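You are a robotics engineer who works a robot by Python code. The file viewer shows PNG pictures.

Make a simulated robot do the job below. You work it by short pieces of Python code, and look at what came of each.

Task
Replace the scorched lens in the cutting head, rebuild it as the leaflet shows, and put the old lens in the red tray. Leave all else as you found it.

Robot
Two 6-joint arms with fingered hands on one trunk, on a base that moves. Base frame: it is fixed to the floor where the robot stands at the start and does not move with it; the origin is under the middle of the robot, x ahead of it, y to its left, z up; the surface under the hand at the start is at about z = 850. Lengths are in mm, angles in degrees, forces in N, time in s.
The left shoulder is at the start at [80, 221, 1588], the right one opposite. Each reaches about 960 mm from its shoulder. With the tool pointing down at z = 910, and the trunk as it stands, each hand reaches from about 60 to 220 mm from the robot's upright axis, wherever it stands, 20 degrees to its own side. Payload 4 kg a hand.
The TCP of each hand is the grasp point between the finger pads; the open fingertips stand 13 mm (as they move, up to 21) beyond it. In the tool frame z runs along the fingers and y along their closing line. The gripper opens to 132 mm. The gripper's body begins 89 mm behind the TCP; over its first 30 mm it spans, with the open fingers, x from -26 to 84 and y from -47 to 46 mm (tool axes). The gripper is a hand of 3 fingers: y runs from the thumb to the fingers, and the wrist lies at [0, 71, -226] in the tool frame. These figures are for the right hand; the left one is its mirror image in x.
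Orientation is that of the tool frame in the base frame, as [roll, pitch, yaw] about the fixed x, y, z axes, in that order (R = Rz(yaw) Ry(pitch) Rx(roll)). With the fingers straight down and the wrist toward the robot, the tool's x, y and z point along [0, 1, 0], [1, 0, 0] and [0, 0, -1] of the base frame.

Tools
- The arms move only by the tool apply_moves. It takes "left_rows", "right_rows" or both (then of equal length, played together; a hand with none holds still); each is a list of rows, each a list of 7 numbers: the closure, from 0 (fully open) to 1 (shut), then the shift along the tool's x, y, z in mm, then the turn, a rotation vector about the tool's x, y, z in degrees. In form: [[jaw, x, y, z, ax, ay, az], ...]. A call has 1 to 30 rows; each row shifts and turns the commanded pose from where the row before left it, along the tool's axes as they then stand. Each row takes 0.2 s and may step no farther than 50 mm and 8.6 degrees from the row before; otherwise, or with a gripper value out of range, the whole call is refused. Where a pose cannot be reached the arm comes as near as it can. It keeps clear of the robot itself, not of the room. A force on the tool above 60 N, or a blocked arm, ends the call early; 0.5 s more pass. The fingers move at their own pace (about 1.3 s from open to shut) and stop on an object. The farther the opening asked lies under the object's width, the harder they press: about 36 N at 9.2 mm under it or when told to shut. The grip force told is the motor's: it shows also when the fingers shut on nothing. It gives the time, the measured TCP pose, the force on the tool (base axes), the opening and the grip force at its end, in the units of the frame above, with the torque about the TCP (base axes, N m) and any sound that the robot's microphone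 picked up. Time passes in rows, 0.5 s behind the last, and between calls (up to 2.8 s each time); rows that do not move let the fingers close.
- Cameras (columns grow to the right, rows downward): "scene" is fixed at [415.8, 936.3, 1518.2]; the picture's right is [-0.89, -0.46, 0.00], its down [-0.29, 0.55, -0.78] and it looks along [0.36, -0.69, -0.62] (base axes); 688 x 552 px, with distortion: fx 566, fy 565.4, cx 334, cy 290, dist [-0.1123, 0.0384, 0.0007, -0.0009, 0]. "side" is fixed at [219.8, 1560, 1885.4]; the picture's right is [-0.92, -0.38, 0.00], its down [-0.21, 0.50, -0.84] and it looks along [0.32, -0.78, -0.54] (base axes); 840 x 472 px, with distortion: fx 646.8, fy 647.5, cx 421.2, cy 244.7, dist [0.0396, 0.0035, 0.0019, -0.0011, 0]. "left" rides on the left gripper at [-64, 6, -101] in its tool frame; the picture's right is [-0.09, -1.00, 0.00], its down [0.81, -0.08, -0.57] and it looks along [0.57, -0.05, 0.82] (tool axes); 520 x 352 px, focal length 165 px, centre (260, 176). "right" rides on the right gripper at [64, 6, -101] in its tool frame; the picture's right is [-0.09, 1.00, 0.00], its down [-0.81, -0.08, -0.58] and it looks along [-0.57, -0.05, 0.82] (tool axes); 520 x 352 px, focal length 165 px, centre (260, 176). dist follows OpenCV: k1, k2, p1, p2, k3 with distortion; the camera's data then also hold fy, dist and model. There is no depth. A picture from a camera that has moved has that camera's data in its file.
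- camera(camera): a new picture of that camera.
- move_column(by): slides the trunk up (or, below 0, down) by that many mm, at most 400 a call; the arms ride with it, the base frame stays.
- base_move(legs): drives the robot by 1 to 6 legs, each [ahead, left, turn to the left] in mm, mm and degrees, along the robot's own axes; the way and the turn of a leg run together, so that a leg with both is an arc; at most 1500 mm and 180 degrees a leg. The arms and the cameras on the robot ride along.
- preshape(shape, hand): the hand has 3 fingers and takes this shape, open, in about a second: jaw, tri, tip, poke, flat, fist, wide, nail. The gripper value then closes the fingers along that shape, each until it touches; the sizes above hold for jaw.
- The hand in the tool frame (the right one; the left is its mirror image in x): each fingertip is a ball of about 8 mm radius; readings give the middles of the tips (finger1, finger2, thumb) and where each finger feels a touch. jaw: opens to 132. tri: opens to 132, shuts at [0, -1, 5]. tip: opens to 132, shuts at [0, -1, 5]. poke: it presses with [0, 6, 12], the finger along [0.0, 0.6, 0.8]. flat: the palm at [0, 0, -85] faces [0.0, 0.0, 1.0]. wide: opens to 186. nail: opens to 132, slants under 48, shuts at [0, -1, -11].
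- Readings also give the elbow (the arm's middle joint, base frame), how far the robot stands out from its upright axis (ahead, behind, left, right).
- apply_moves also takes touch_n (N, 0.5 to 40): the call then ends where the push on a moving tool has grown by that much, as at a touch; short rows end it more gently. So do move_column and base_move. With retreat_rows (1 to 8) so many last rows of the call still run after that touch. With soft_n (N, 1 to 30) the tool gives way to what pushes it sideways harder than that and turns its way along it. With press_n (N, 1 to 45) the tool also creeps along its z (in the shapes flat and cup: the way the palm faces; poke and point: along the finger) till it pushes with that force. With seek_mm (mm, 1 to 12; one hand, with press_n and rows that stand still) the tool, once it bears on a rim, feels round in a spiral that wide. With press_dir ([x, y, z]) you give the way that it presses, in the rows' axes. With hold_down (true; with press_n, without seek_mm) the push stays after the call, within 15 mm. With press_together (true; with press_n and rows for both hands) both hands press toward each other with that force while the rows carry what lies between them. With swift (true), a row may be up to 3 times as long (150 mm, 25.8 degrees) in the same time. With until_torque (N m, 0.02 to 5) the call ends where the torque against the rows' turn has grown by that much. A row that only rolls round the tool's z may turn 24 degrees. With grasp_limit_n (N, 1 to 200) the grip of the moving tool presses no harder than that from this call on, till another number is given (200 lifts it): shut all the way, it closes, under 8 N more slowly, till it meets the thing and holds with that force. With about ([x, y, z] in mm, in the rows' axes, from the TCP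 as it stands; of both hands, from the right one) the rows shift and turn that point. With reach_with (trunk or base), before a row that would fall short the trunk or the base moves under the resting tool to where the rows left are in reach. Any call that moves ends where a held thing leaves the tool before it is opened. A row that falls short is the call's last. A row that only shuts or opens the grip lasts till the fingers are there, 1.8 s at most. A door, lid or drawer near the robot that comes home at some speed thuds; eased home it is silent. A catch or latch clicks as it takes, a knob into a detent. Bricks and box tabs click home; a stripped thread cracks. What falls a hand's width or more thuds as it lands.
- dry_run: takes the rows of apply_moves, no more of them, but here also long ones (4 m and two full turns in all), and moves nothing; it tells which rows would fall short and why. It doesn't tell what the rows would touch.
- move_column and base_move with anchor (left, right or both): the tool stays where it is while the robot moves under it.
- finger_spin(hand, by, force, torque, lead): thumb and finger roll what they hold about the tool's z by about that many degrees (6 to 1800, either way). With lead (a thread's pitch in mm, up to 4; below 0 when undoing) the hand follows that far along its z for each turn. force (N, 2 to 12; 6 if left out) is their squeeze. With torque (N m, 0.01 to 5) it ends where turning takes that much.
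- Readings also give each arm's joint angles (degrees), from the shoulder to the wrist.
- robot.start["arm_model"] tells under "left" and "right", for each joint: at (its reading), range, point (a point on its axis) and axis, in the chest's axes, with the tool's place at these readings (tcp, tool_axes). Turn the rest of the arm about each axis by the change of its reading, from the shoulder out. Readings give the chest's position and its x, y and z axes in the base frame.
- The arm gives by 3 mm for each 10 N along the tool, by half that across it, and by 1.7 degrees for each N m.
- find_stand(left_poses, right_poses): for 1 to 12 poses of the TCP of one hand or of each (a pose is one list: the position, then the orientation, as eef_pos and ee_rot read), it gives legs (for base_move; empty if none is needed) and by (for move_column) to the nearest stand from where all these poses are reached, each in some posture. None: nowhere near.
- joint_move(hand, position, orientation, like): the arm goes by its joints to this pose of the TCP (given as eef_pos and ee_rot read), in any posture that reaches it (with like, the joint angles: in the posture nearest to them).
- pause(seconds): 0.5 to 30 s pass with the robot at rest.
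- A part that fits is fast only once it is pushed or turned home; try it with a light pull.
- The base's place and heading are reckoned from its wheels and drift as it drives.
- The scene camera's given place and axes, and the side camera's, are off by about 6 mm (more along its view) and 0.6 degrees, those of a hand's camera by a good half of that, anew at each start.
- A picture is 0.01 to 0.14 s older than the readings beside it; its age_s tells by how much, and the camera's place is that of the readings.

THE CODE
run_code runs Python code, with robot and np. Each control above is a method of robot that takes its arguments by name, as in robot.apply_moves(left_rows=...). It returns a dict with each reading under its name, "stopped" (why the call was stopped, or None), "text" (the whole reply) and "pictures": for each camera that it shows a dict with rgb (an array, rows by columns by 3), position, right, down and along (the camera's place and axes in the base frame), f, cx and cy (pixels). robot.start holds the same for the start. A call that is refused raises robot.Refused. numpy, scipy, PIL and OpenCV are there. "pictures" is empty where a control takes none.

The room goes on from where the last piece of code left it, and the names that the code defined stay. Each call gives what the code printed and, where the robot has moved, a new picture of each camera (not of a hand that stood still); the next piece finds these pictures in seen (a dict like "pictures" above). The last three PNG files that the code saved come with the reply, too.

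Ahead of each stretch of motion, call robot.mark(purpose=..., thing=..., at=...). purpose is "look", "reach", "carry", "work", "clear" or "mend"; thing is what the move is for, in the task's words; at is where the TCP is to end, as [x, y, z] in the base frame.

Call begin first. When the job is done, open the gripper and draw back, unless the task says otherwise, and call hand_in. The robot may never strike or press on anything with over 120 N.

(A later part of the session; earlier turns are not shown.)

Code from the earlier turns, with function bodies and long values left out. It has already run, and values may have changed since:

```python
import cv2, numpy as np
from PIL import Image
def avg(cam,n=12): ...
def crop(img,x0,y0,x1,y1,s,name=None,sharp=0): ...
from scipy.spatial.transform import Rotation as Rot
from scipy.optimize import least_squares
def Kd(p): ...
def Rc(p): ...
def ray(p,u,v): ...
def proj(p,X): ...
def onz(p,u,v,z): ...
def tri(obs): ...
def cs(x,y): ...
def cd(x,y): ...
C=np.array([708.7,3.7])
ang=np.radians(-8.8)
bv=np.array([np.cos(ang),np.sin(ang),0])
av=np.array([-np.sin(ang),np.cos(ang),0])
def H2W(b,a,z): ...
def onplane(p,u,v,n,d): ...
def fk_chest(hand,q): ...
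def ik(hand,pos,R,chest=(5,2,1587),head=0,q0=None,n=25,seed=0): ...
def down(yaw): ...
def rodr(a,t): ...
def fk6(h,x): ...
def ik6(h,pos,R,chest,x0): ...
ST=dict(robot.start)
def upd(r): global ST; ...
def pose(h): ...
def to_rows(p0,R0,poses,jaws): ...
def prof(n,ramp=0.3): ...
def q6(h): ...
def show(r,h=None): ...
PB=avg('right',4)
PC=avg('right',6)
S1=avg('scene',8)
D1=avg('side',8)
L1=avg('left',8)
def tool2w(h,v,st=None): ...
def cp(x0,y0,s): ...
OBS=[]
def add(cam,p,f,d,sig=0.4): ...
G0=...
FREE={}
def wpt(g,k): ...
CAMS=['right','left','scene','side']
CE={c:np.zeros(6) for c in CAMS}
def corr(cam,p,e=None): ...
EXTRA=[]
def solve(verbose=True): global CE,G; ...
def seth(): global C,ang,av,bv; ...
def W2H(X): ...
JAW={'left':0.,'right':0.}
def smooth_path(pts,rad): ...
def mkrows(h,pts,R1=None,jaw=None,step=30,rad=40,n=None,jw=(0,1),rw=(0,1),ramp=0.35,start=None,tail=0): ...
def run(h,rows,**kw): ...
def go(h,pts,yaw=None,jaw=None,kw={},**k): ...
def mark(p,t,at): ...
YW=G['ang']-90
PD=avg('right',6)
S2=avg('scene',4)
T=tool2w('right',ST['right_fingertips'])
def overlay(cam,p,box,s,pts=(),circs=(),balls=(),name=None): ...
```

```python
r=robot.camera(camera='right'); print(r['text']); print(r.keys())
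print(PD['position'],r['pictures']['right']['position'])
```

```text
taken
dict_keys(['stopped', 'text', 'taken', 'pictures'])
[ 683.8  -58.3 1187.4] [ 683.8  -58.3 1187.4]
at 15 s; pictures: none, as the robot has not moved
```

```python
add('right',PD,cp(195,20,6),{'s+-':(150,155),'s--':(558,110),'c+-':(85,246),'c--':(583,197),'c++':(263,1081),'noz':(379,820),'l++':(439,1102),'l-+':(604,1091)},0.3)
G0['tipdz']=0
TIPS=[]
f9=cp(195,120,9); f14=cp(395,125,14)
for X,q in zip(T,[(926,302),(916,534),(258,472)]): TIPS.append(('right',PD,X.copy(),f9(*q),1.3))
for X,q in zip(T[1:],[(603,460),(233,305)]): TIPS.append(('scene',S2,X.copy(),f14(*q),1.2))
def tipres(g,ce):
    r=[g['tipdz']/1.5]
    for cam,p,X,uv,s in TIPS: r+=list((proj(corr(cam,p,ce[cam]),X+[0,0,g['tipdz']])[0]-uv)/s)
    return r
EXTRA.append(tipres)
solve(); print(np.array(tipres(G,CE))); seth()
```

```text
res right c+- [-0.   0.8]
  res right c-- [-0.6  0.8]
  res left rod+ [ 0.8 -0.1]
  res left cb++ [0.7 0.1]
{'cx': (np.float64(699.9), np.float64(0.6)), 'cy': (np.float64(0.6), np.float64(1.0)), 'ang': (np.float64(-9.2), np.float64(0.2)), 'sb': (np.float64(52.2), np.float64(0.3)), 'sa': (np.float64(86.7), np.float64(0.4)), 'sz': (np.float64(863.3), np.float64(1.8)), 'cb': (np.float64(28.6), np.float64(0.2)), 'ca': (np.float64(66.4), np.float64(0.3)), 'cz': (np.float64(1046.7), np.float64(1.6)), 'cbz': (np.float64(1013.6), np.float64(1.7)), 'cang': (np.float64(-0.4), np.float64(0.2)), 'nz': (np.float64(1068.1), np.float64(1.7)), 'ra': (np.float64(50.8), np.float64(0.8)), 'rz': (np.float64(933.5), np.float64(1.8)), 'lx': (np.float64(696.2), np.float64(0.8)), 'ly': (np.float64(223.5), np.float64(1.2)), 'lang': (np.float64(-9.2), np.float64(0.4)), 'lb': (np.float64(36.9), np.float64(0.3)), 'la': (np.float64(37.2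), np.float64(0.4)), 'lz': (np.float64(864.0), np.float64(1.8)), 'tipdz': (np.float64(-0.0), np.float64(1.4))}
right [-0.27, -3.36, -1.69, 0.47, -0.36, 0.2]
left [0.21, 0.09, 4.02, -0.1, -0.17, 0.25]
scene [-1.67, -1.81, -4.22, 0.04, -0.49, -0.34]
side [1.1, -2.13, 0.46, -0.06, -0.28, 0.02]
[-0.  -0.2 -1.3 -0.5  0.2  0.6  0.2 -1.  -0.9  1.7 -0.3]
at 15 s; pictures: none, as the robot has not moved
```

```python
YW=G['ang']-90
rows=mkrows('right',[H2W(0,0,1075),H2W(0,0,1064)],down(YW),0.62,step=8,rad=5)+[[0.62,0,0,1,0,0,0]]*8
r=run('right',rows,touch_n=1.5)
print(r['text'])
PE=avg('right',4); T=tool2w('right',ST['right_fingertips'])
overlay('right',PE,(195,110,330,215),8,pts=[wpt(G,k) for k in ('noz','c++','c-+')],balls=[(t,8) for t in T],circs=[(H2W(0,0,G['cz']+8),13.5)],name='b.png')
S2b=avg('scene',4)
overlay('scene',S2b,(395,125,465,195),14,pts=[wpt(G,k) for k in ('noz','c++','c-+')],balls=[(t,8) for t in T],name='c.png');
```

```text
right pos [700.0, 0.6, 1058.9] rot [-179.9, 0.0, -99.6] F [0.2, -0.5, 0.3] T [0.03, 0.03, 0.03] w 50.2 g 0.1 tips [[12.3, 32.7, 5.3], [-11.8, 33.1, 6.0], [-0.1, -33.6, 3.8]]
t 18.1 stopped stopped in row 13 (right hand): the force on the tool changed by as much as was asked; the commanded pose now lies on the row's line, as far along as the tool got | stopped in row 13 (right hand): the force on the tool changed by as much as was asked; the commanded pose now lies on the row's line, as far along as the tool got
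  >> ["right joints allow a turn about the tool's z of: [50.0, -20.0]", "stopped in row 13 (right hand): the force on the tool changed by as much as was asked; the commanded pose now lies on the row's line, as far along as the tool got"] []
  H: [   0.1   -0.  1058.9]
time_s: 18.1
left_eef_pos: [479.7, 330.3, 1001.3]
left_ee_rot: [180.0, -0.1, -54.7]
left_wrist_force: [-0.4, -0.4, -0.2]
left_torque: [-0.01, -0.02, -0.01]
left_gripper_width: 132.1
left_grasp_force: 0.1
left_shape: jaw
left_fingertips: [[-11.8, 73.4, 5.1], [11.5, 73.1, 4.8], [-0.5, -75.1, 3.3]]
left_joint angles: [16.0, -11.5, 0.0, 142.2, -12.2, -92.2, -165.4]
left_elbow: [144.4, 210.2, 1033.1]
right_eef_pos: [700.0, 0.6, 1058.9]
right_ee_rot: [-179.9, 0.0, -99.6]
right_wrist_force: [0.2, -0.5, 0.3]
right_torque: [0.03, 0.03, 0.03]
right_gripper_width: 50.2
right_grasp_force: 0.1
right_shape: tip
right_fingertips: [[12.3, 32.7, 5.3], [-11.8, 33.1, 6.0], [-0.1, -33.6, 3.8]]
right_joint angles: [-27.5, 28.9, 0.0, 100.5, -23.0, -94.9, -152.0]
right_elbow: [372.8, -122.7, 1096.4]
right joints allow a turn about the tool's z of: [50.0, -20.0]
trunk travel left (down, up): [-661.0, 179.0]
robot x, y, heading: [96.7, 4.9, 0.1]
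stands out: [671.0, 290.0, 405.0, 316.0]
chest position: [104.5, 1.4, 1408.2]
chest axes: [[1.0, 0.0004, -0.002], [-0.0004, 1.0, -0.0007], [0.002, 0.0007, 1.0]]
stopped in row 13 (right hand): the force on the tool changed by as much as was asked; the commanded pose now lies on the row's line, as far along as the tool got
at 18 s; pictures: scene, right, side, b.png, c.png
```

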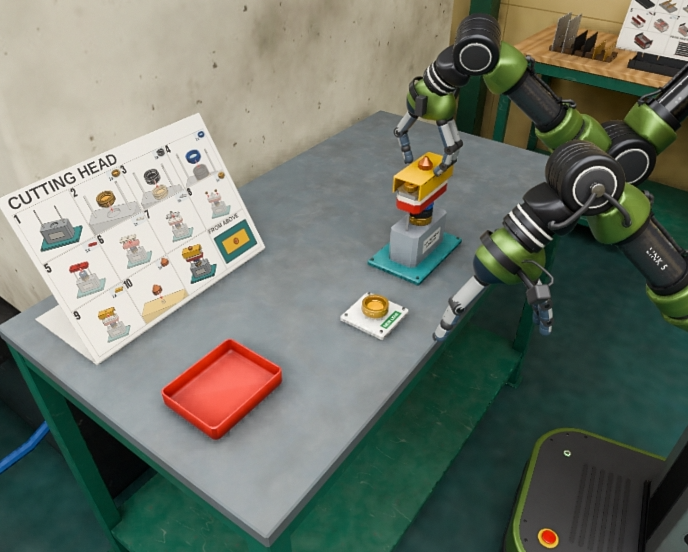

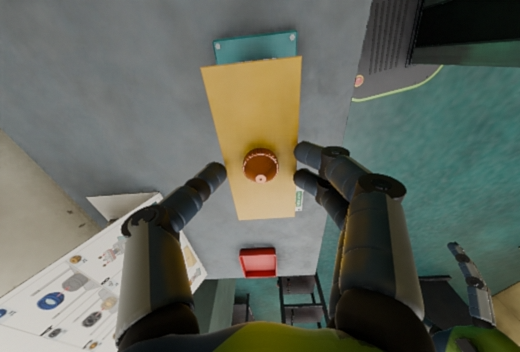

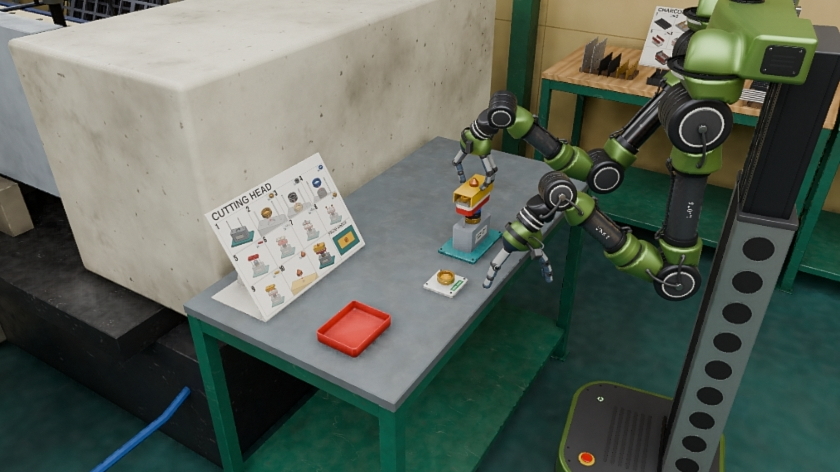

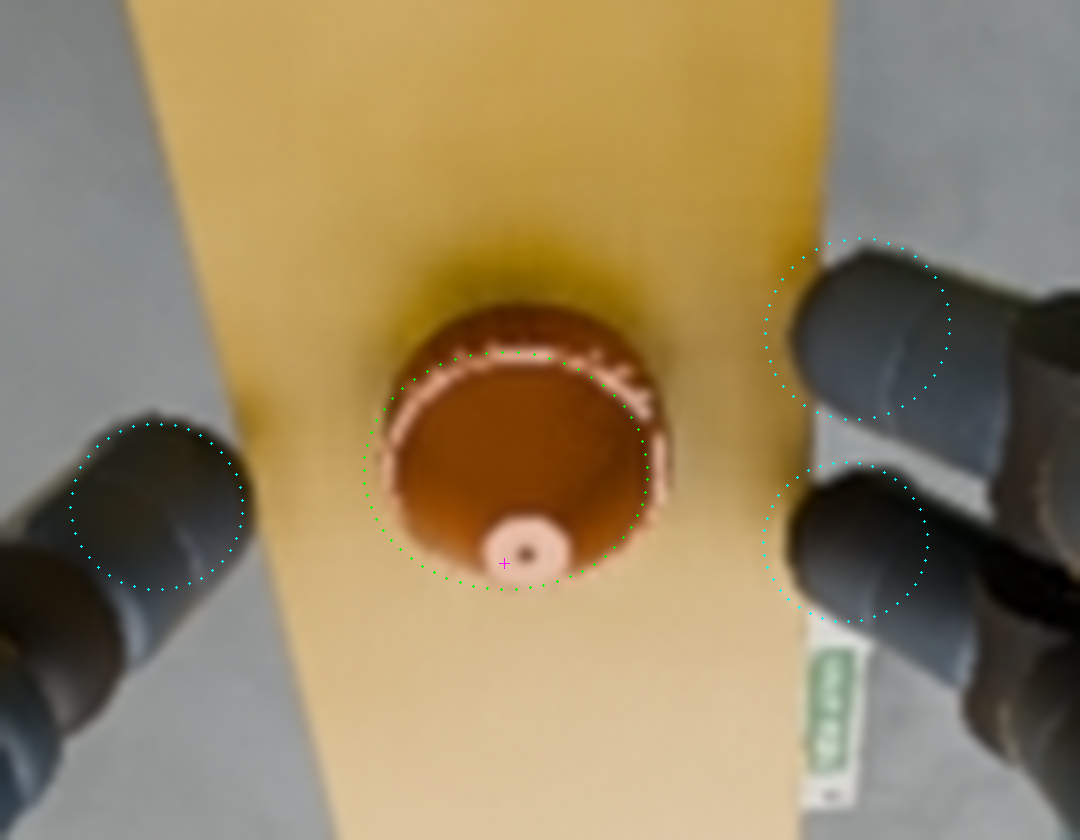

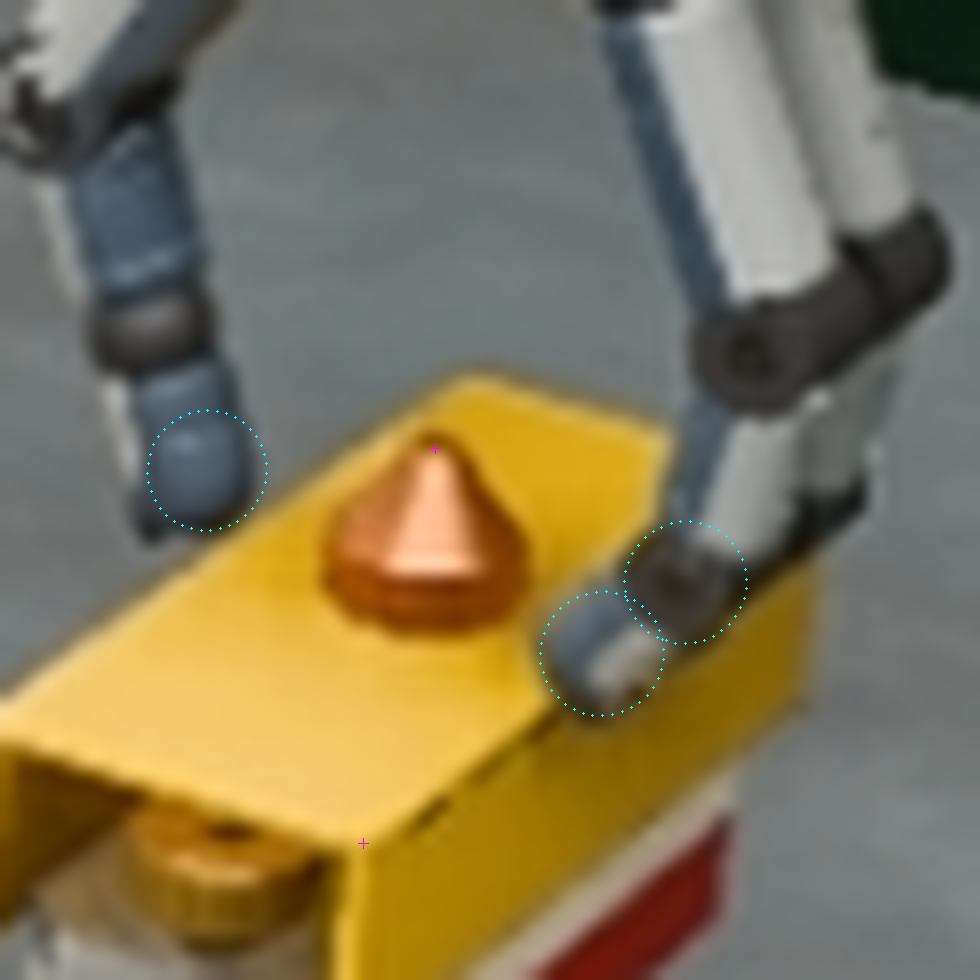

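```python
f8=cp(195,110,8)
TIPS.clear()
for X,q in zip(T,[(880,335),(868,550),(170,498)]): TIPS.append(('right',PE,X.copy(),f8(*q),1.3))
for X,q in zip(T[1:],[(606,655),(196,478)]): TIPS.append(('scene',S2b,X.copy(),f14(*q),1.0))
crop(PE['rgb'],195,20,315,230,6,'a.png')
g=corr('right',PE)
for k in ('s+-','s--','c+-','c--','c++','noz'): print(k,(proj(g,wpt(G,k))[0]-[195,20]+.5)*6-.5)
```

```text
s+- [131.9 165.4]
s-- [575.5 111.7]
c+- [ 18.8 300.2]
c-- [617.8 236.5]
c++ [ 252.6 1202.7]
noz [378.  962.3]
at 18 s; pictures: a.png
```

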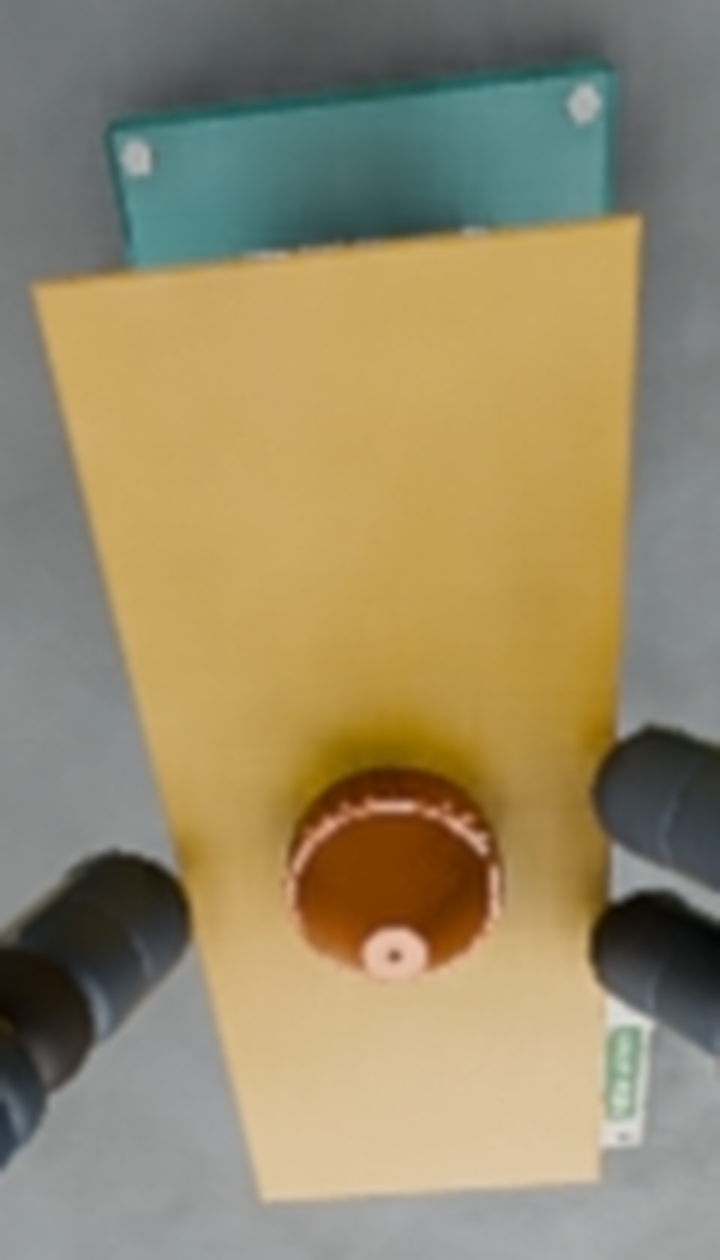

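```python
add('right',PE,cp(195,20,6),{'s+-':(137,159),'s--':(583,104),'c+-':(32,285),'c--':(642,214),'c++':(261,1202),'c-+':(600,1181),'noz':(394,956)},0.3)
PERR={}
def solve(verbose=True):
    global G,CE,PERR
    keys=list(G0); pics=[]
    for cam,p,*_ in OBS:
        if cam in('left','right') and id(p) not in pics: pics.append(id(p))
    nk=len(keys)
    def unp(x): return dict(zip(keys,x[:nk])),{c:x[nk+6*i:nk+6*i+6] for i,c in enumerate(CAMS)},{k:x[nk+24+6*i:nk+30+6*i] for i,k in enumerate(pics)}
    groups={}
    for o in OBS: groups.setdefault(id(o[1]),[]).append(o)
    def f(x,rep=False):
        g,ce,pe=unp(x); r=[]
        for i,os_ in groups.items():
            cam,p=os_[0][:2]; q=corr(cam,p,ce[cam]+pe.get(i,0))
            d=proj(q,[wpt(g,o[2]) for o in os_])-np.array([o[3:5] for o in os_]); r+=list((d/np.array([o[5] for o in os_])[:,None]).ravel())
            if rep:
                for o,dd in zip(os_,d):
                    if np.abs(dd).max()>0.7: print('  res',cam,o[2],dd)
        for c in CAMS:
            sp,sr=((2.2,2.2,3),.3) if c in('left','right') else ((6,6,9),.6)
            r+=list(ce[c][:3]/sp)+list(ce[c][3:]/sr)
        for k in pics: r+=list(pe[k][:3]/.7)+list(pe[k][3:]/.12)
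        for fn in EXTRA: r+=list(np.atleast_1d(fn(g,ce)))
        r+=[(g[k]-G0[k])/200 for k in keys]
        return np.array(r)
    s=least_squares(f,np.r_[[G.get(k,G0[k]) for k in keys],np.concatenate([CE[c] for c in CAMS]),np.zeros(6*len(pics))],loss='soft_l1')
    G,CE,PERR=unp(s.x); sd=np.sqrt(np.diag(np.linalg.inv(s.jac.T@s.jac)))
    if verbose:
        f(s.x,True); print(', '.join(f'{k} {G[k]:.1f}({sd[i]:.1f})' for i,k in enumerate(keys)))
        for c in CAMS: print(c,np.round(CE[c],2).tolist())
        for k in pics: print('pic',np.round(PERR[k],2).tolist())
solve(); seth(); print(np.array(tipres(G,CE)))
def rel(cam,p,uv,z):
    return onz(corr(cam,p),*uv,z)
n=rel('right',PE,cp(195,20,6)(394,956),G['nz']); print('nozzle as seen from here',n,W2H(n),'tcp',pose('right')[0])
```

```text
res left rod+ [ 0.9 -0.1]
cx 700.7(0.7), cy -0.3(1.0), ang -9.4(0.2), sb 52.2(0.3), sa 87.2(0.4), sz 862.6(1.8), cb 28.8(0.2), ca 66.3(0.4), cz 1046.2(1.5), cbz 1012.8(1.7), cang -0.3(0.2), nz 1067.9(1.5), ra 51.0(0.9), rz 932.8(1.8), lx 697.4(1.1), ly 222.2(1.4), lang -9.2(0.4), lb 37.1(0.3), la 37.3(0.4), lz 862.4(1.8), tipdz 0.1(1.3)
right [-1.76, -2.89, -0.69, 0.21, -0.32, 0.01]
left [0.01, 0.16, 5.0, -0.06, -0.14, 0.26]
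scene [-2.03, -1.45, -4.98, 0.02, -0.48, -0.38]
side [0.81, -1.63, -1.95, -0.07, -0.27, -0.01]
pic [0.54, -0.17, -0.32, -0.07, -0.11, -0.03]
pic [-0.02, 0.63, 0.25, 0.08, -0.02, 0.02]
pic [0.0, 0.02, 0.14, -0.01, -0.02, 0.03]
pic [0.44, -0.52, -0.91, 0.03, 0.0, 0.03]
pic [-1.25, 0.1, 0.66, 0.0, 0.05, -0.04]
[ 0.1 -0.4 -0.6 -0.5 -0.7  0.2  1.2 -0.1 -0.1  1.  -0.5]
nozzle as seen from here [ 699.5   -0.1 1067.9] [  -1.3    0.  1067.9] tcp [ 700.     0.6 1058.9]
at 18 s; pictures: none, as the robot has not moved
```

```python
NOZ=np.array([699.6,0.0,1060.2])
mark('work','unscrew the nozzle',NOZ+[0,0,2])
rows=mkrows('right',[NOZ],down(YW),0.62,n=1)+[[1,0,0,0,0,0,0]]
r=run('right',rows,grasp_limit_n=10)
print([l for l in r['text'].split('\n') if 'touch' in l or 'feel' in l])
def look(h,box=(195,110,330,215),s=7,name='a.png',**k):
    global LP
    LP=avg(h,4); return overlay(h,LP,box,s,name=name,**k)
look('right',pts=[wpt(G,'noz')]);
```

```text
right pos [699.4, 0.3, 1060.8] rot [-179.9, 0.0, -99.1] F [-0.6, -0.5, -0.1] T [-0.01, 0.07, -0.02] w 39.0 g 10.0 tips [[12.7, 29.5, 5.3], [-11.1, 28.8, 4.5], [-0.5, -26.5, 3.9]]
t 19.3 stopped None | chest axes: [[1.0, 0.0003, -0.0019], [-0.0003, 1.0, -0.0007], [0.0019, 0.0007, 1.0]]
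  >> ["right joints allow a turn about the tool's z of: [50.0, -20.0]"] ['right_touch: [[12.5, 29.0, 14.2], [-10.9, 29.1, 13.9], [-1.9, -28.3, 14.1]]']
  H: [  -1.4    0.4 1060.8]
['right_touch: [[12.5, 29.0, 14.2], [-10.9, 29.1, 13.9], [-1.9, -28.3, 14.1]]']
at 19 s; pictures: scene, right, side, a.png
```

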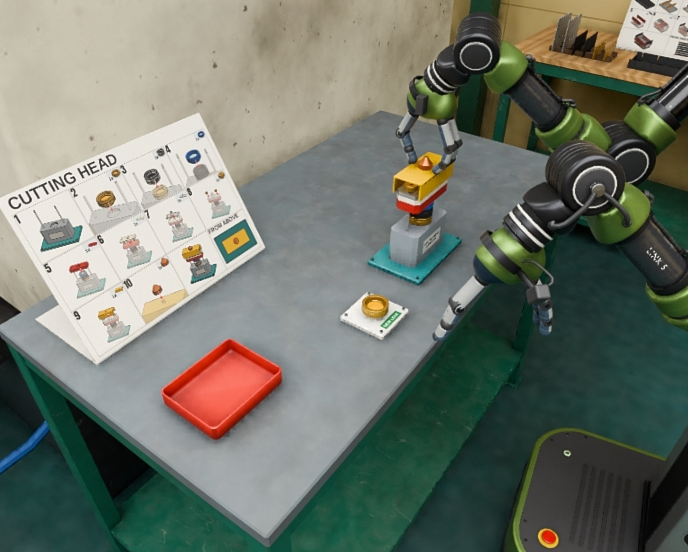

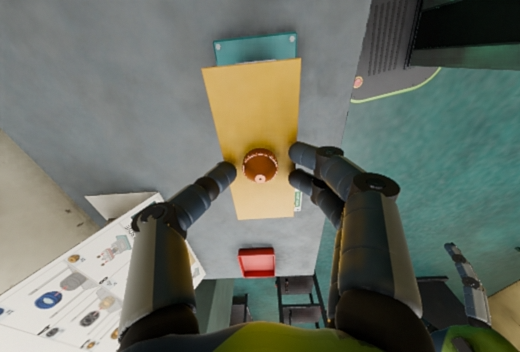

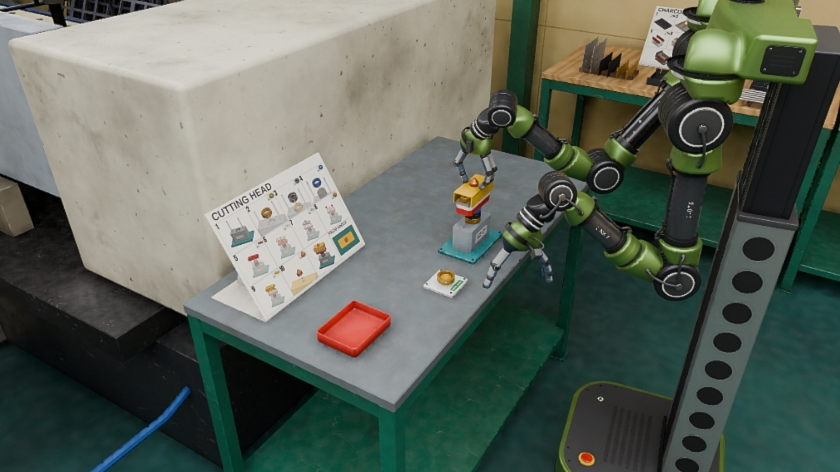

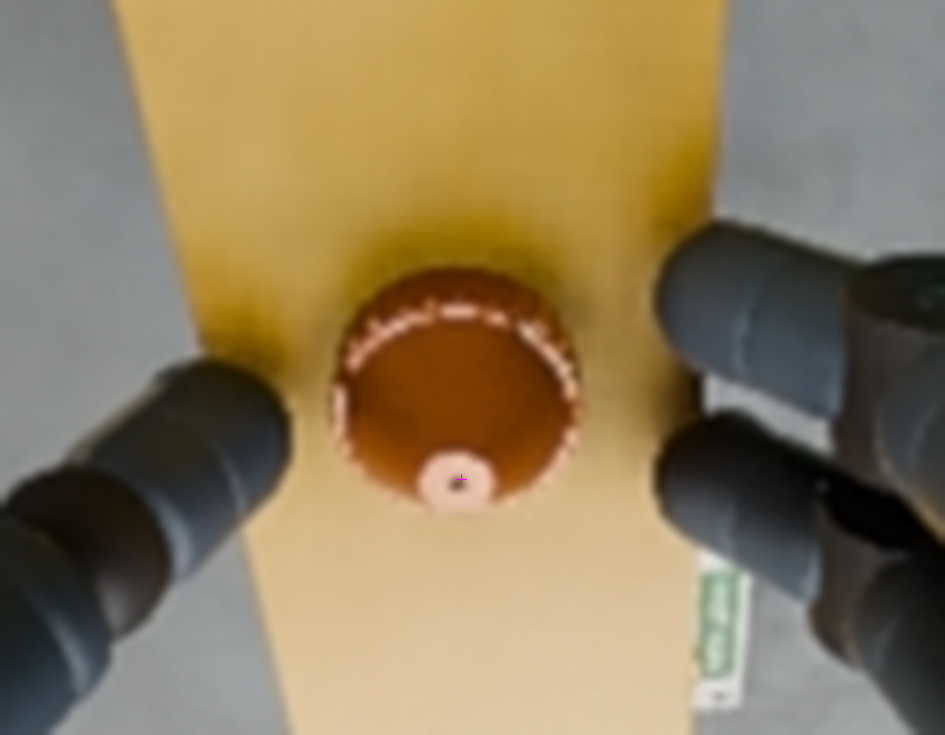

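```python
mark('reach','nozzle',NOZ+[0,0,2])
r=run('right',[[1,0,0,-1.6,0,0,0],[1,0,0,0,0,0,0],[1,0,0,0,0,0,0],[1,0,0,0,0,0,0]],grasp_limit_n=8)
look('right',pts=[wpt(G,'noz')]);
def scn(box=(395,125,465,195),s=12,name='b.png',cam='scene',**k):
    global SP
    SP=avg(cam,4); return overlay(cam,SP,box,s,name=name,**k)
scn();
```

```text
right pos [699.5, 0.2, 1061.0] rot [-179.9, 0.0, -99.1] F [-2.8, 1.3, -3.2] T [0.02, 0.01, -0.03] w 38.7 g 8.4 tips [[12.7, 29.5, 5.3], [-11.1, 28.8, 4.5], [-0.5, -26.5, 3.9]]
t 20.2 stopped None | chest axes: [[1.0, 0.0005, -0.002], [-0.0005, 1.0, -0.0009], [0.002, 0.0009, 1.0]]
  >> ["right joints allow a turn about the tool's z of: [50.0, -20.0]"] ['right_mean force: [-2.01, 1.0, -2.2]', 'right_touch: [[13.0, 28.4, 13.8], [-10.0, 29.5, 14.1], [-2.3, -27.9, 13.9]]']
  H: [  -1.3    0.3 1061. ]
at 20 s; pictures: scene, side, a.png, b.png
```

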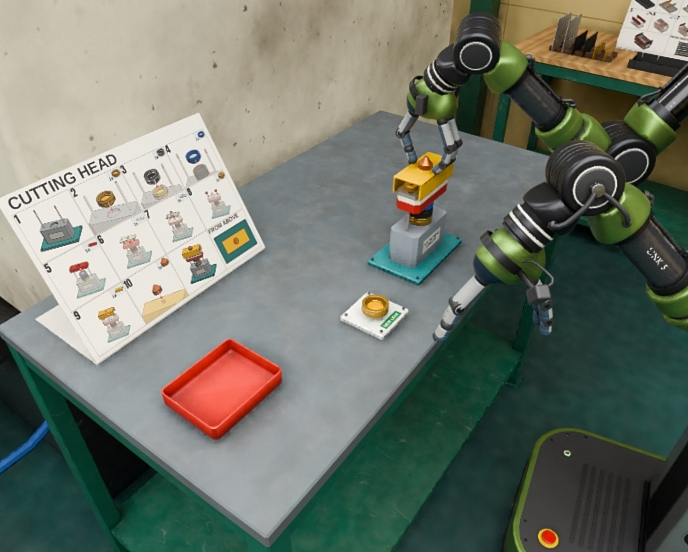

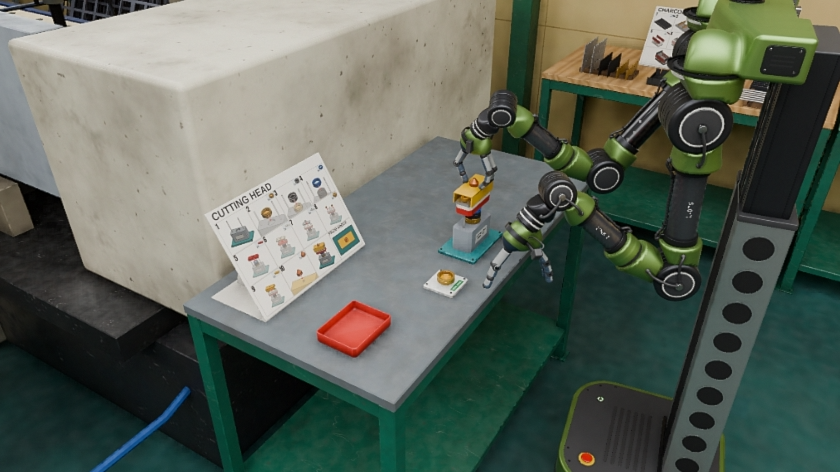

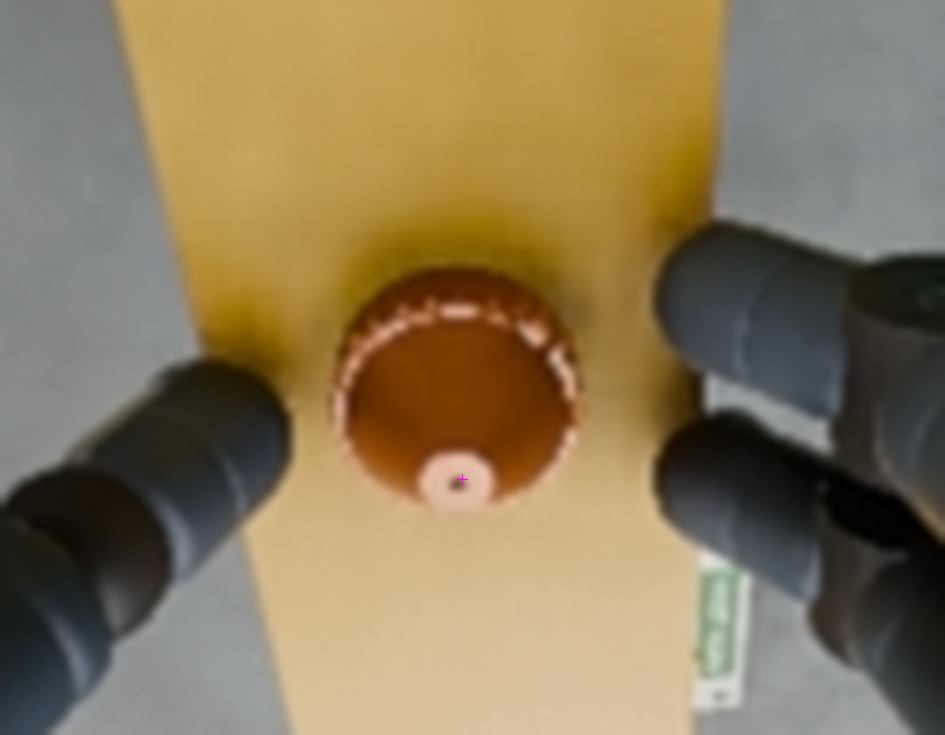

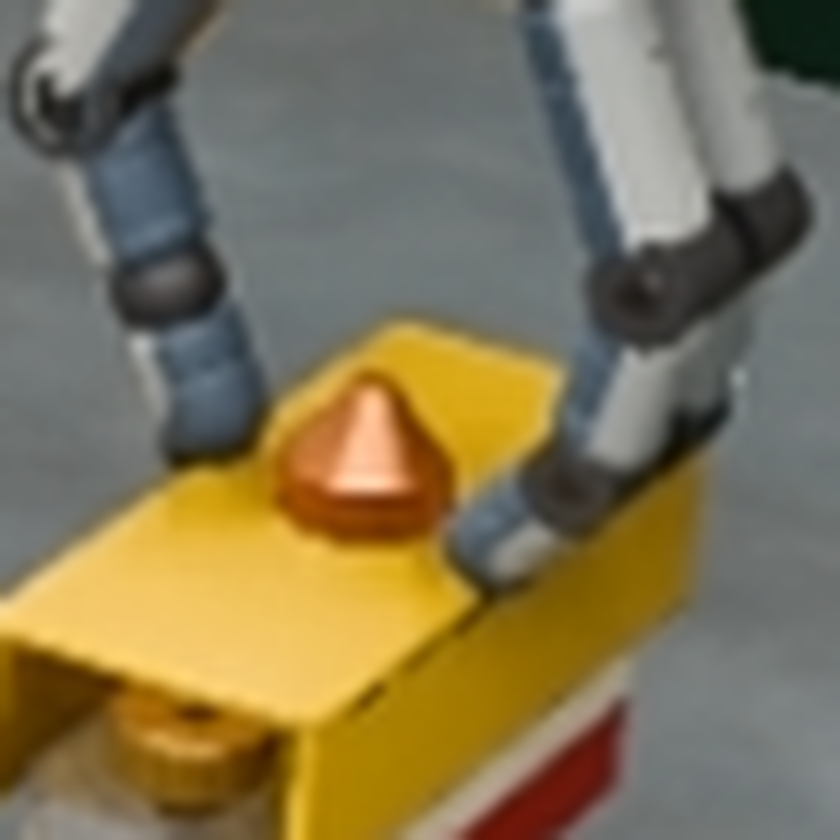

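```python
mark('mend','nozzle: free the nails from the cover edge',NOZ+[0,0,2.5])
r=run('right',[[0.66,0,0,0,0,0,0],[0.66,0,0,-0.6,0,0,0],[0.66,0,0,0,0,0,0],[1,0,0,0,0,0,0]],grasp_limit_n=8)
look('right',pts=[wpt(G,'noz')]); scn();
```

```text
right pos [699.7, 0.0, 1063.4] rot [-179.8, 0.0, -99.1] F [0.0, 0.3, 0.2] T [0.01, 0.05, 0.04] w 17.5 g 6.2 tips [[13.0, 15.8, 6.2], [-12.6, 16.1, 4.4], [0.9, -18.9, 3.5]]
t 22.9 stopped None | chest axes: [[1.0, 0.0004, -0.0019], [-0.0004, 1.0, -0.0008], [0.0019, 0.0008, 1.0]]
  >> ["right joints allow a turn about the tool's z of: [50.0, -20.0]"] ['right_mean force: [-0.24, 0.08, 0.43]', 'right_touch: [[9.1, 11.1, 5.6], [-8.6, 10.5, 6.0], [0.7, -13.8, 6.2]]']
  H: [  -1.     0.2 1063.4]
at 23 s; pictures: scene, right, side, a.png, b.png
```

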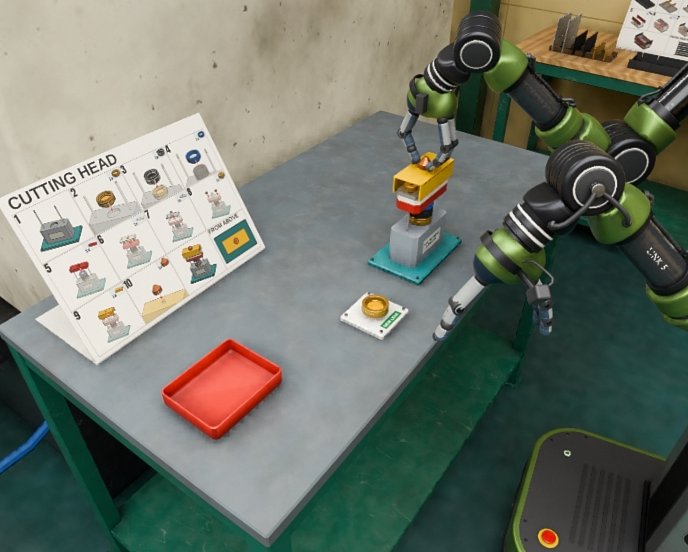

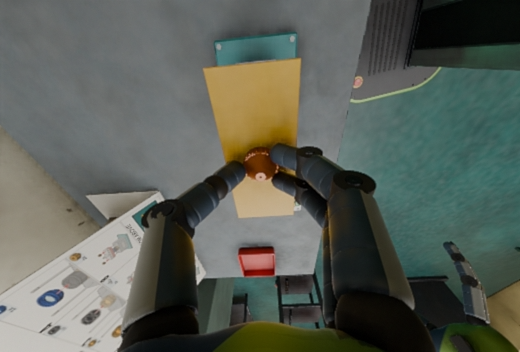

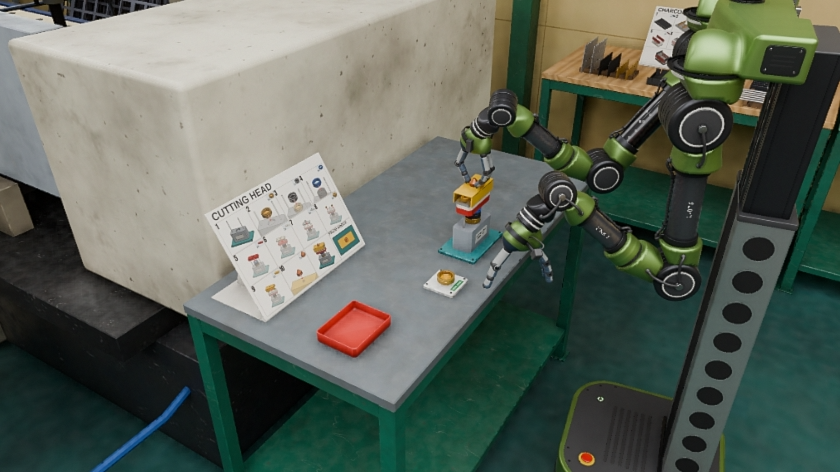

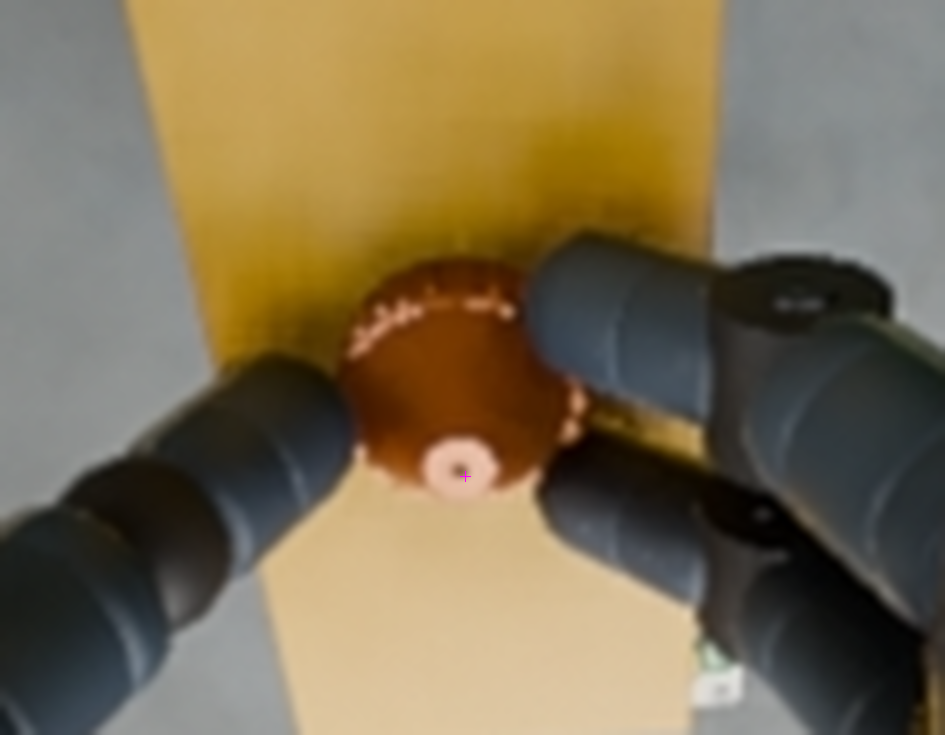

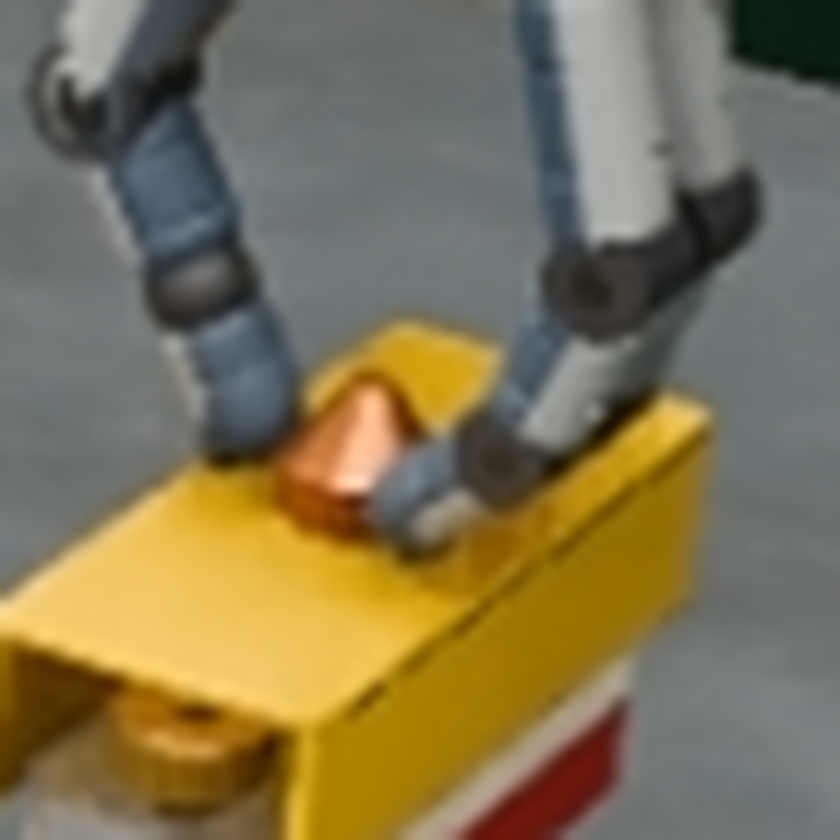

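```python
def spin(h,**k):
    r=robot.finger_spin(hand=h,**k); show(r,h)
    print('  >>',[l for l in r['text'].split('\n') if not l.startswith(('left_','right_','time_s','trunk','robot x','stands','chest')) or (l.startswith(h) and ('touch' in l or 'roll' in l or 'spin' in l))])
    return r
mark('work','unscrew the nozzle',NOZ+[0,0,5])
r=spin('right',by=-360,force=8,lead=-1.0)
look('right',pts=[wpt(G,'noz')]); scn(pts=[wpt(G,'noz')]);
```

```text
right pos [699.8, 1.5, 1076.3] rot [179.7, -0.3, -99.5] F [1.2, -1.3, 0.4] T [0.03, -0.01, 0.0] w 7.9 g 3.6 tips [[11.7, 9.9, 4.2], [-11.6, 7.4, 4.5], [-0.1, -11.0, 3.4]]
t 74.0 stopped it has come off its thread and is still held | stopped: it has come off its thread and is still held
  >> ['right_touch: [-, -, [1.0, -4.2, 8.2]]', 'fingers rolled: -180.0', 'strokes: 6', 'stopped: it has come off its thread and is still held']
at 74 s; pictures: scene, right, side, a.png, b.png
```

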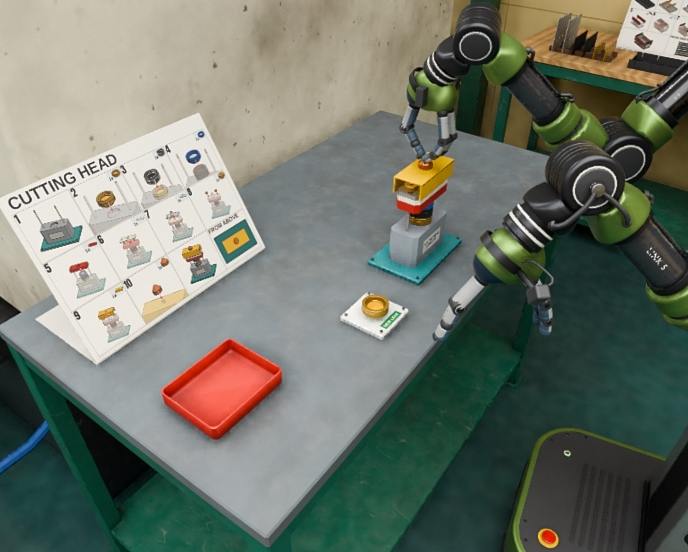

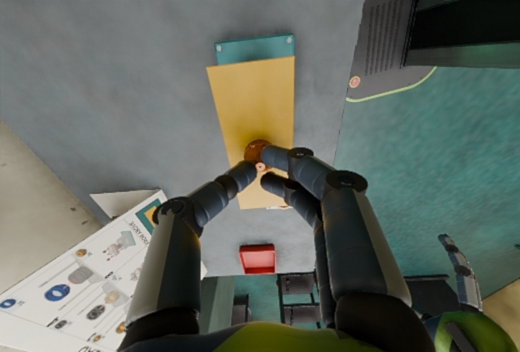

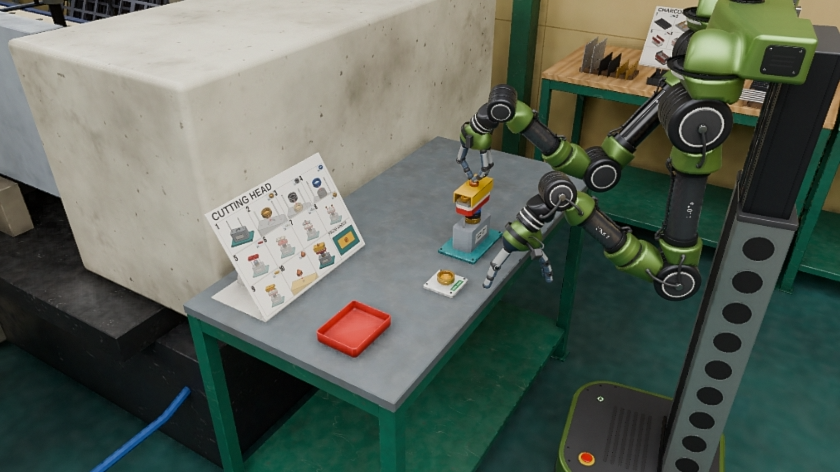

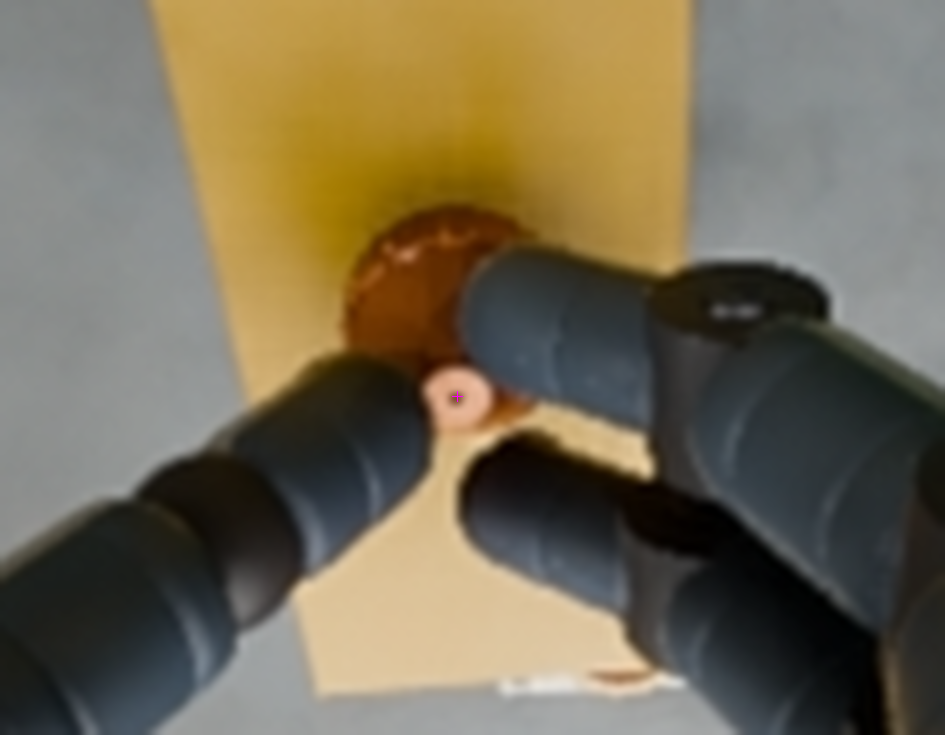

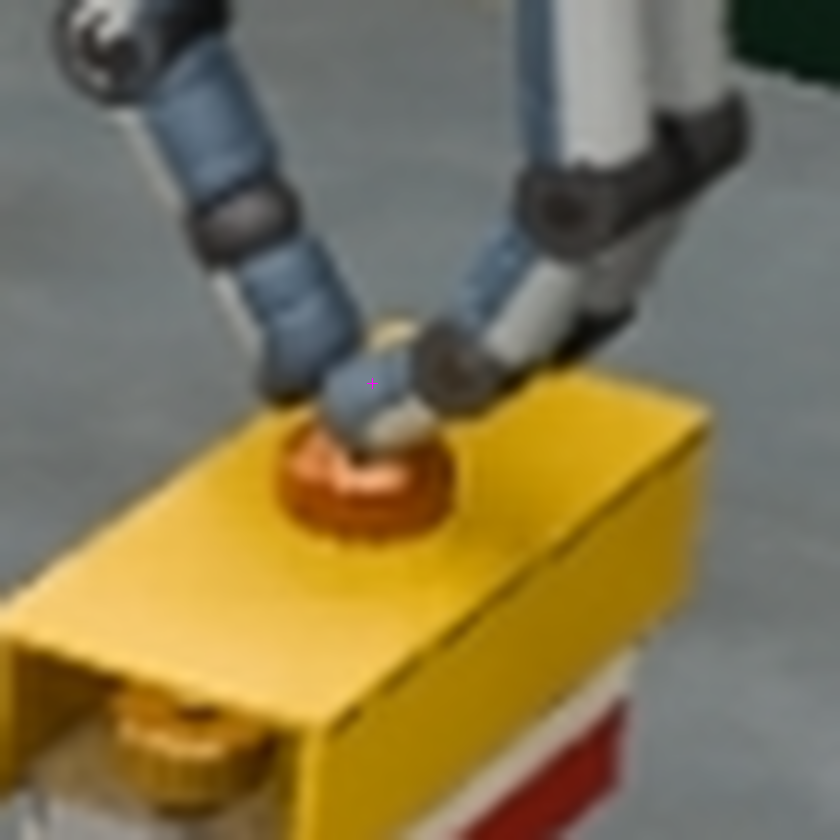

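```python
NOZ=np.array([699.6,-0.4,1062.])
ch=np.array(ST['chest position'])
for yw in (-165,-155,-145,-135,-100,-85,-80,-75): print(yw,ik6('right',NOZ,down(yw),ch,q6('right')))
mark('mend','nozzle: grip its rim lower',NOZ)
JAW['right']=0.94
rows=mkrows('right',[NOZ+[0,0,2.5]],down(-145),0.79,jw=(0,0.1),n=9)
r=run('right',rows)
r=run('right',[[0.79,0,0,0.5,0,0,0]]*10,touch_n=2)
look('right',pts=[wpt(G,'noz')]); scn(pts=[wpt(G,'noz')]);
```

```text
-165 (array([ -30. ,   39.1,   81.9,  -47.4, -122.6, -101.2]), np.float64(0.00818200041748621))
-155 (array([ -30.2,   37.4,   85.1,  -46.2, -117.6, -109. ]), np.float64(6.377453611096667e-05))
-145 (array([ -30.2,   35.6,   88.3,  -43.9, -112.7, -116.6]), np.float64(0.005988017072734463))
-135 (array([ -30. ,   34. ,   91.3,  -40.7, -108. , -124.2]), np.float64(6.0742047845977426e-05))
-100 (array([ -27.4,   29.3,   99.6,  -23. ,  -95. , -151.7]), np.float64(0.00038313392533244903))
-85 (array([ -25.6,   28.2,  101.5,  -13. ,  -91.7, -164.3]), np.float64(0.042568026740469354))
-80 (array([ -24.9,   28. ,  102. ,   -9.5,  -91. , -168.6]), np.float64(0.00011501521190045235))
-75 (array([ -24.2,   27.8,  102.2,   -5.9,  -90.6, -173. ]), np.float64(0.001639386360883271))
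right pos [698.1, -0.4, 1065.1] rot [179.9, -0.1, -145.0] F [0.1, -0.3, 0.0] T [0.04, 0.02, -0.01] w 27.8 g 0.0 tips [[11.9, 21.4, 5.1], [-12.8, 21.7, 4.9], [0.1, -22.4, 3.6]]
t 76.2 stopped None | chest axes: [[1.0, 0.0004, -0.0021], [-0.0004, 1.0, -0.0009], [0.0021, 0.0009, 1.0]]
  >> ["right joints allow a turn about the tool's z of: [0.0, -60.0]"] []
  H: [  -2.5   -0.5 1065.1]
right pos [700.5, -0.4, 1061.0] rot [179.9, -0.2, -144.9] F [-0.5, 0.3, 0.0] T [-0.02, 0.04, -0.01] w 28.3 g 0.0 tips [[12.4, 21.8, 5.0], [-12.8, 21.7, 4.9], [0.1, -22.4, 3.6]]
t 78.5 stopped stopped in row 9 (right hand): the force on the tool changed by as much as was asked; the commanded pose now lies on the row's line, as far along as the tool got | stopped in row 9 (right hand): the force on the tool changed by as much as was asked; the commanded pose now lies on the row's line, as far along as the tool got
  >> ["right joints allow a turn about the tool's z of: [0.0, -70.0]", "stopped in row 9 (right hand): the force on the tool changed by as much as was asked; the commanded pose now lies on the row's line, as far along as the tool got"] []
  H: [  -0.2   -0.1 1061. ]
at 79 s; pictures: scene, right, side, a.png, b.png
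```

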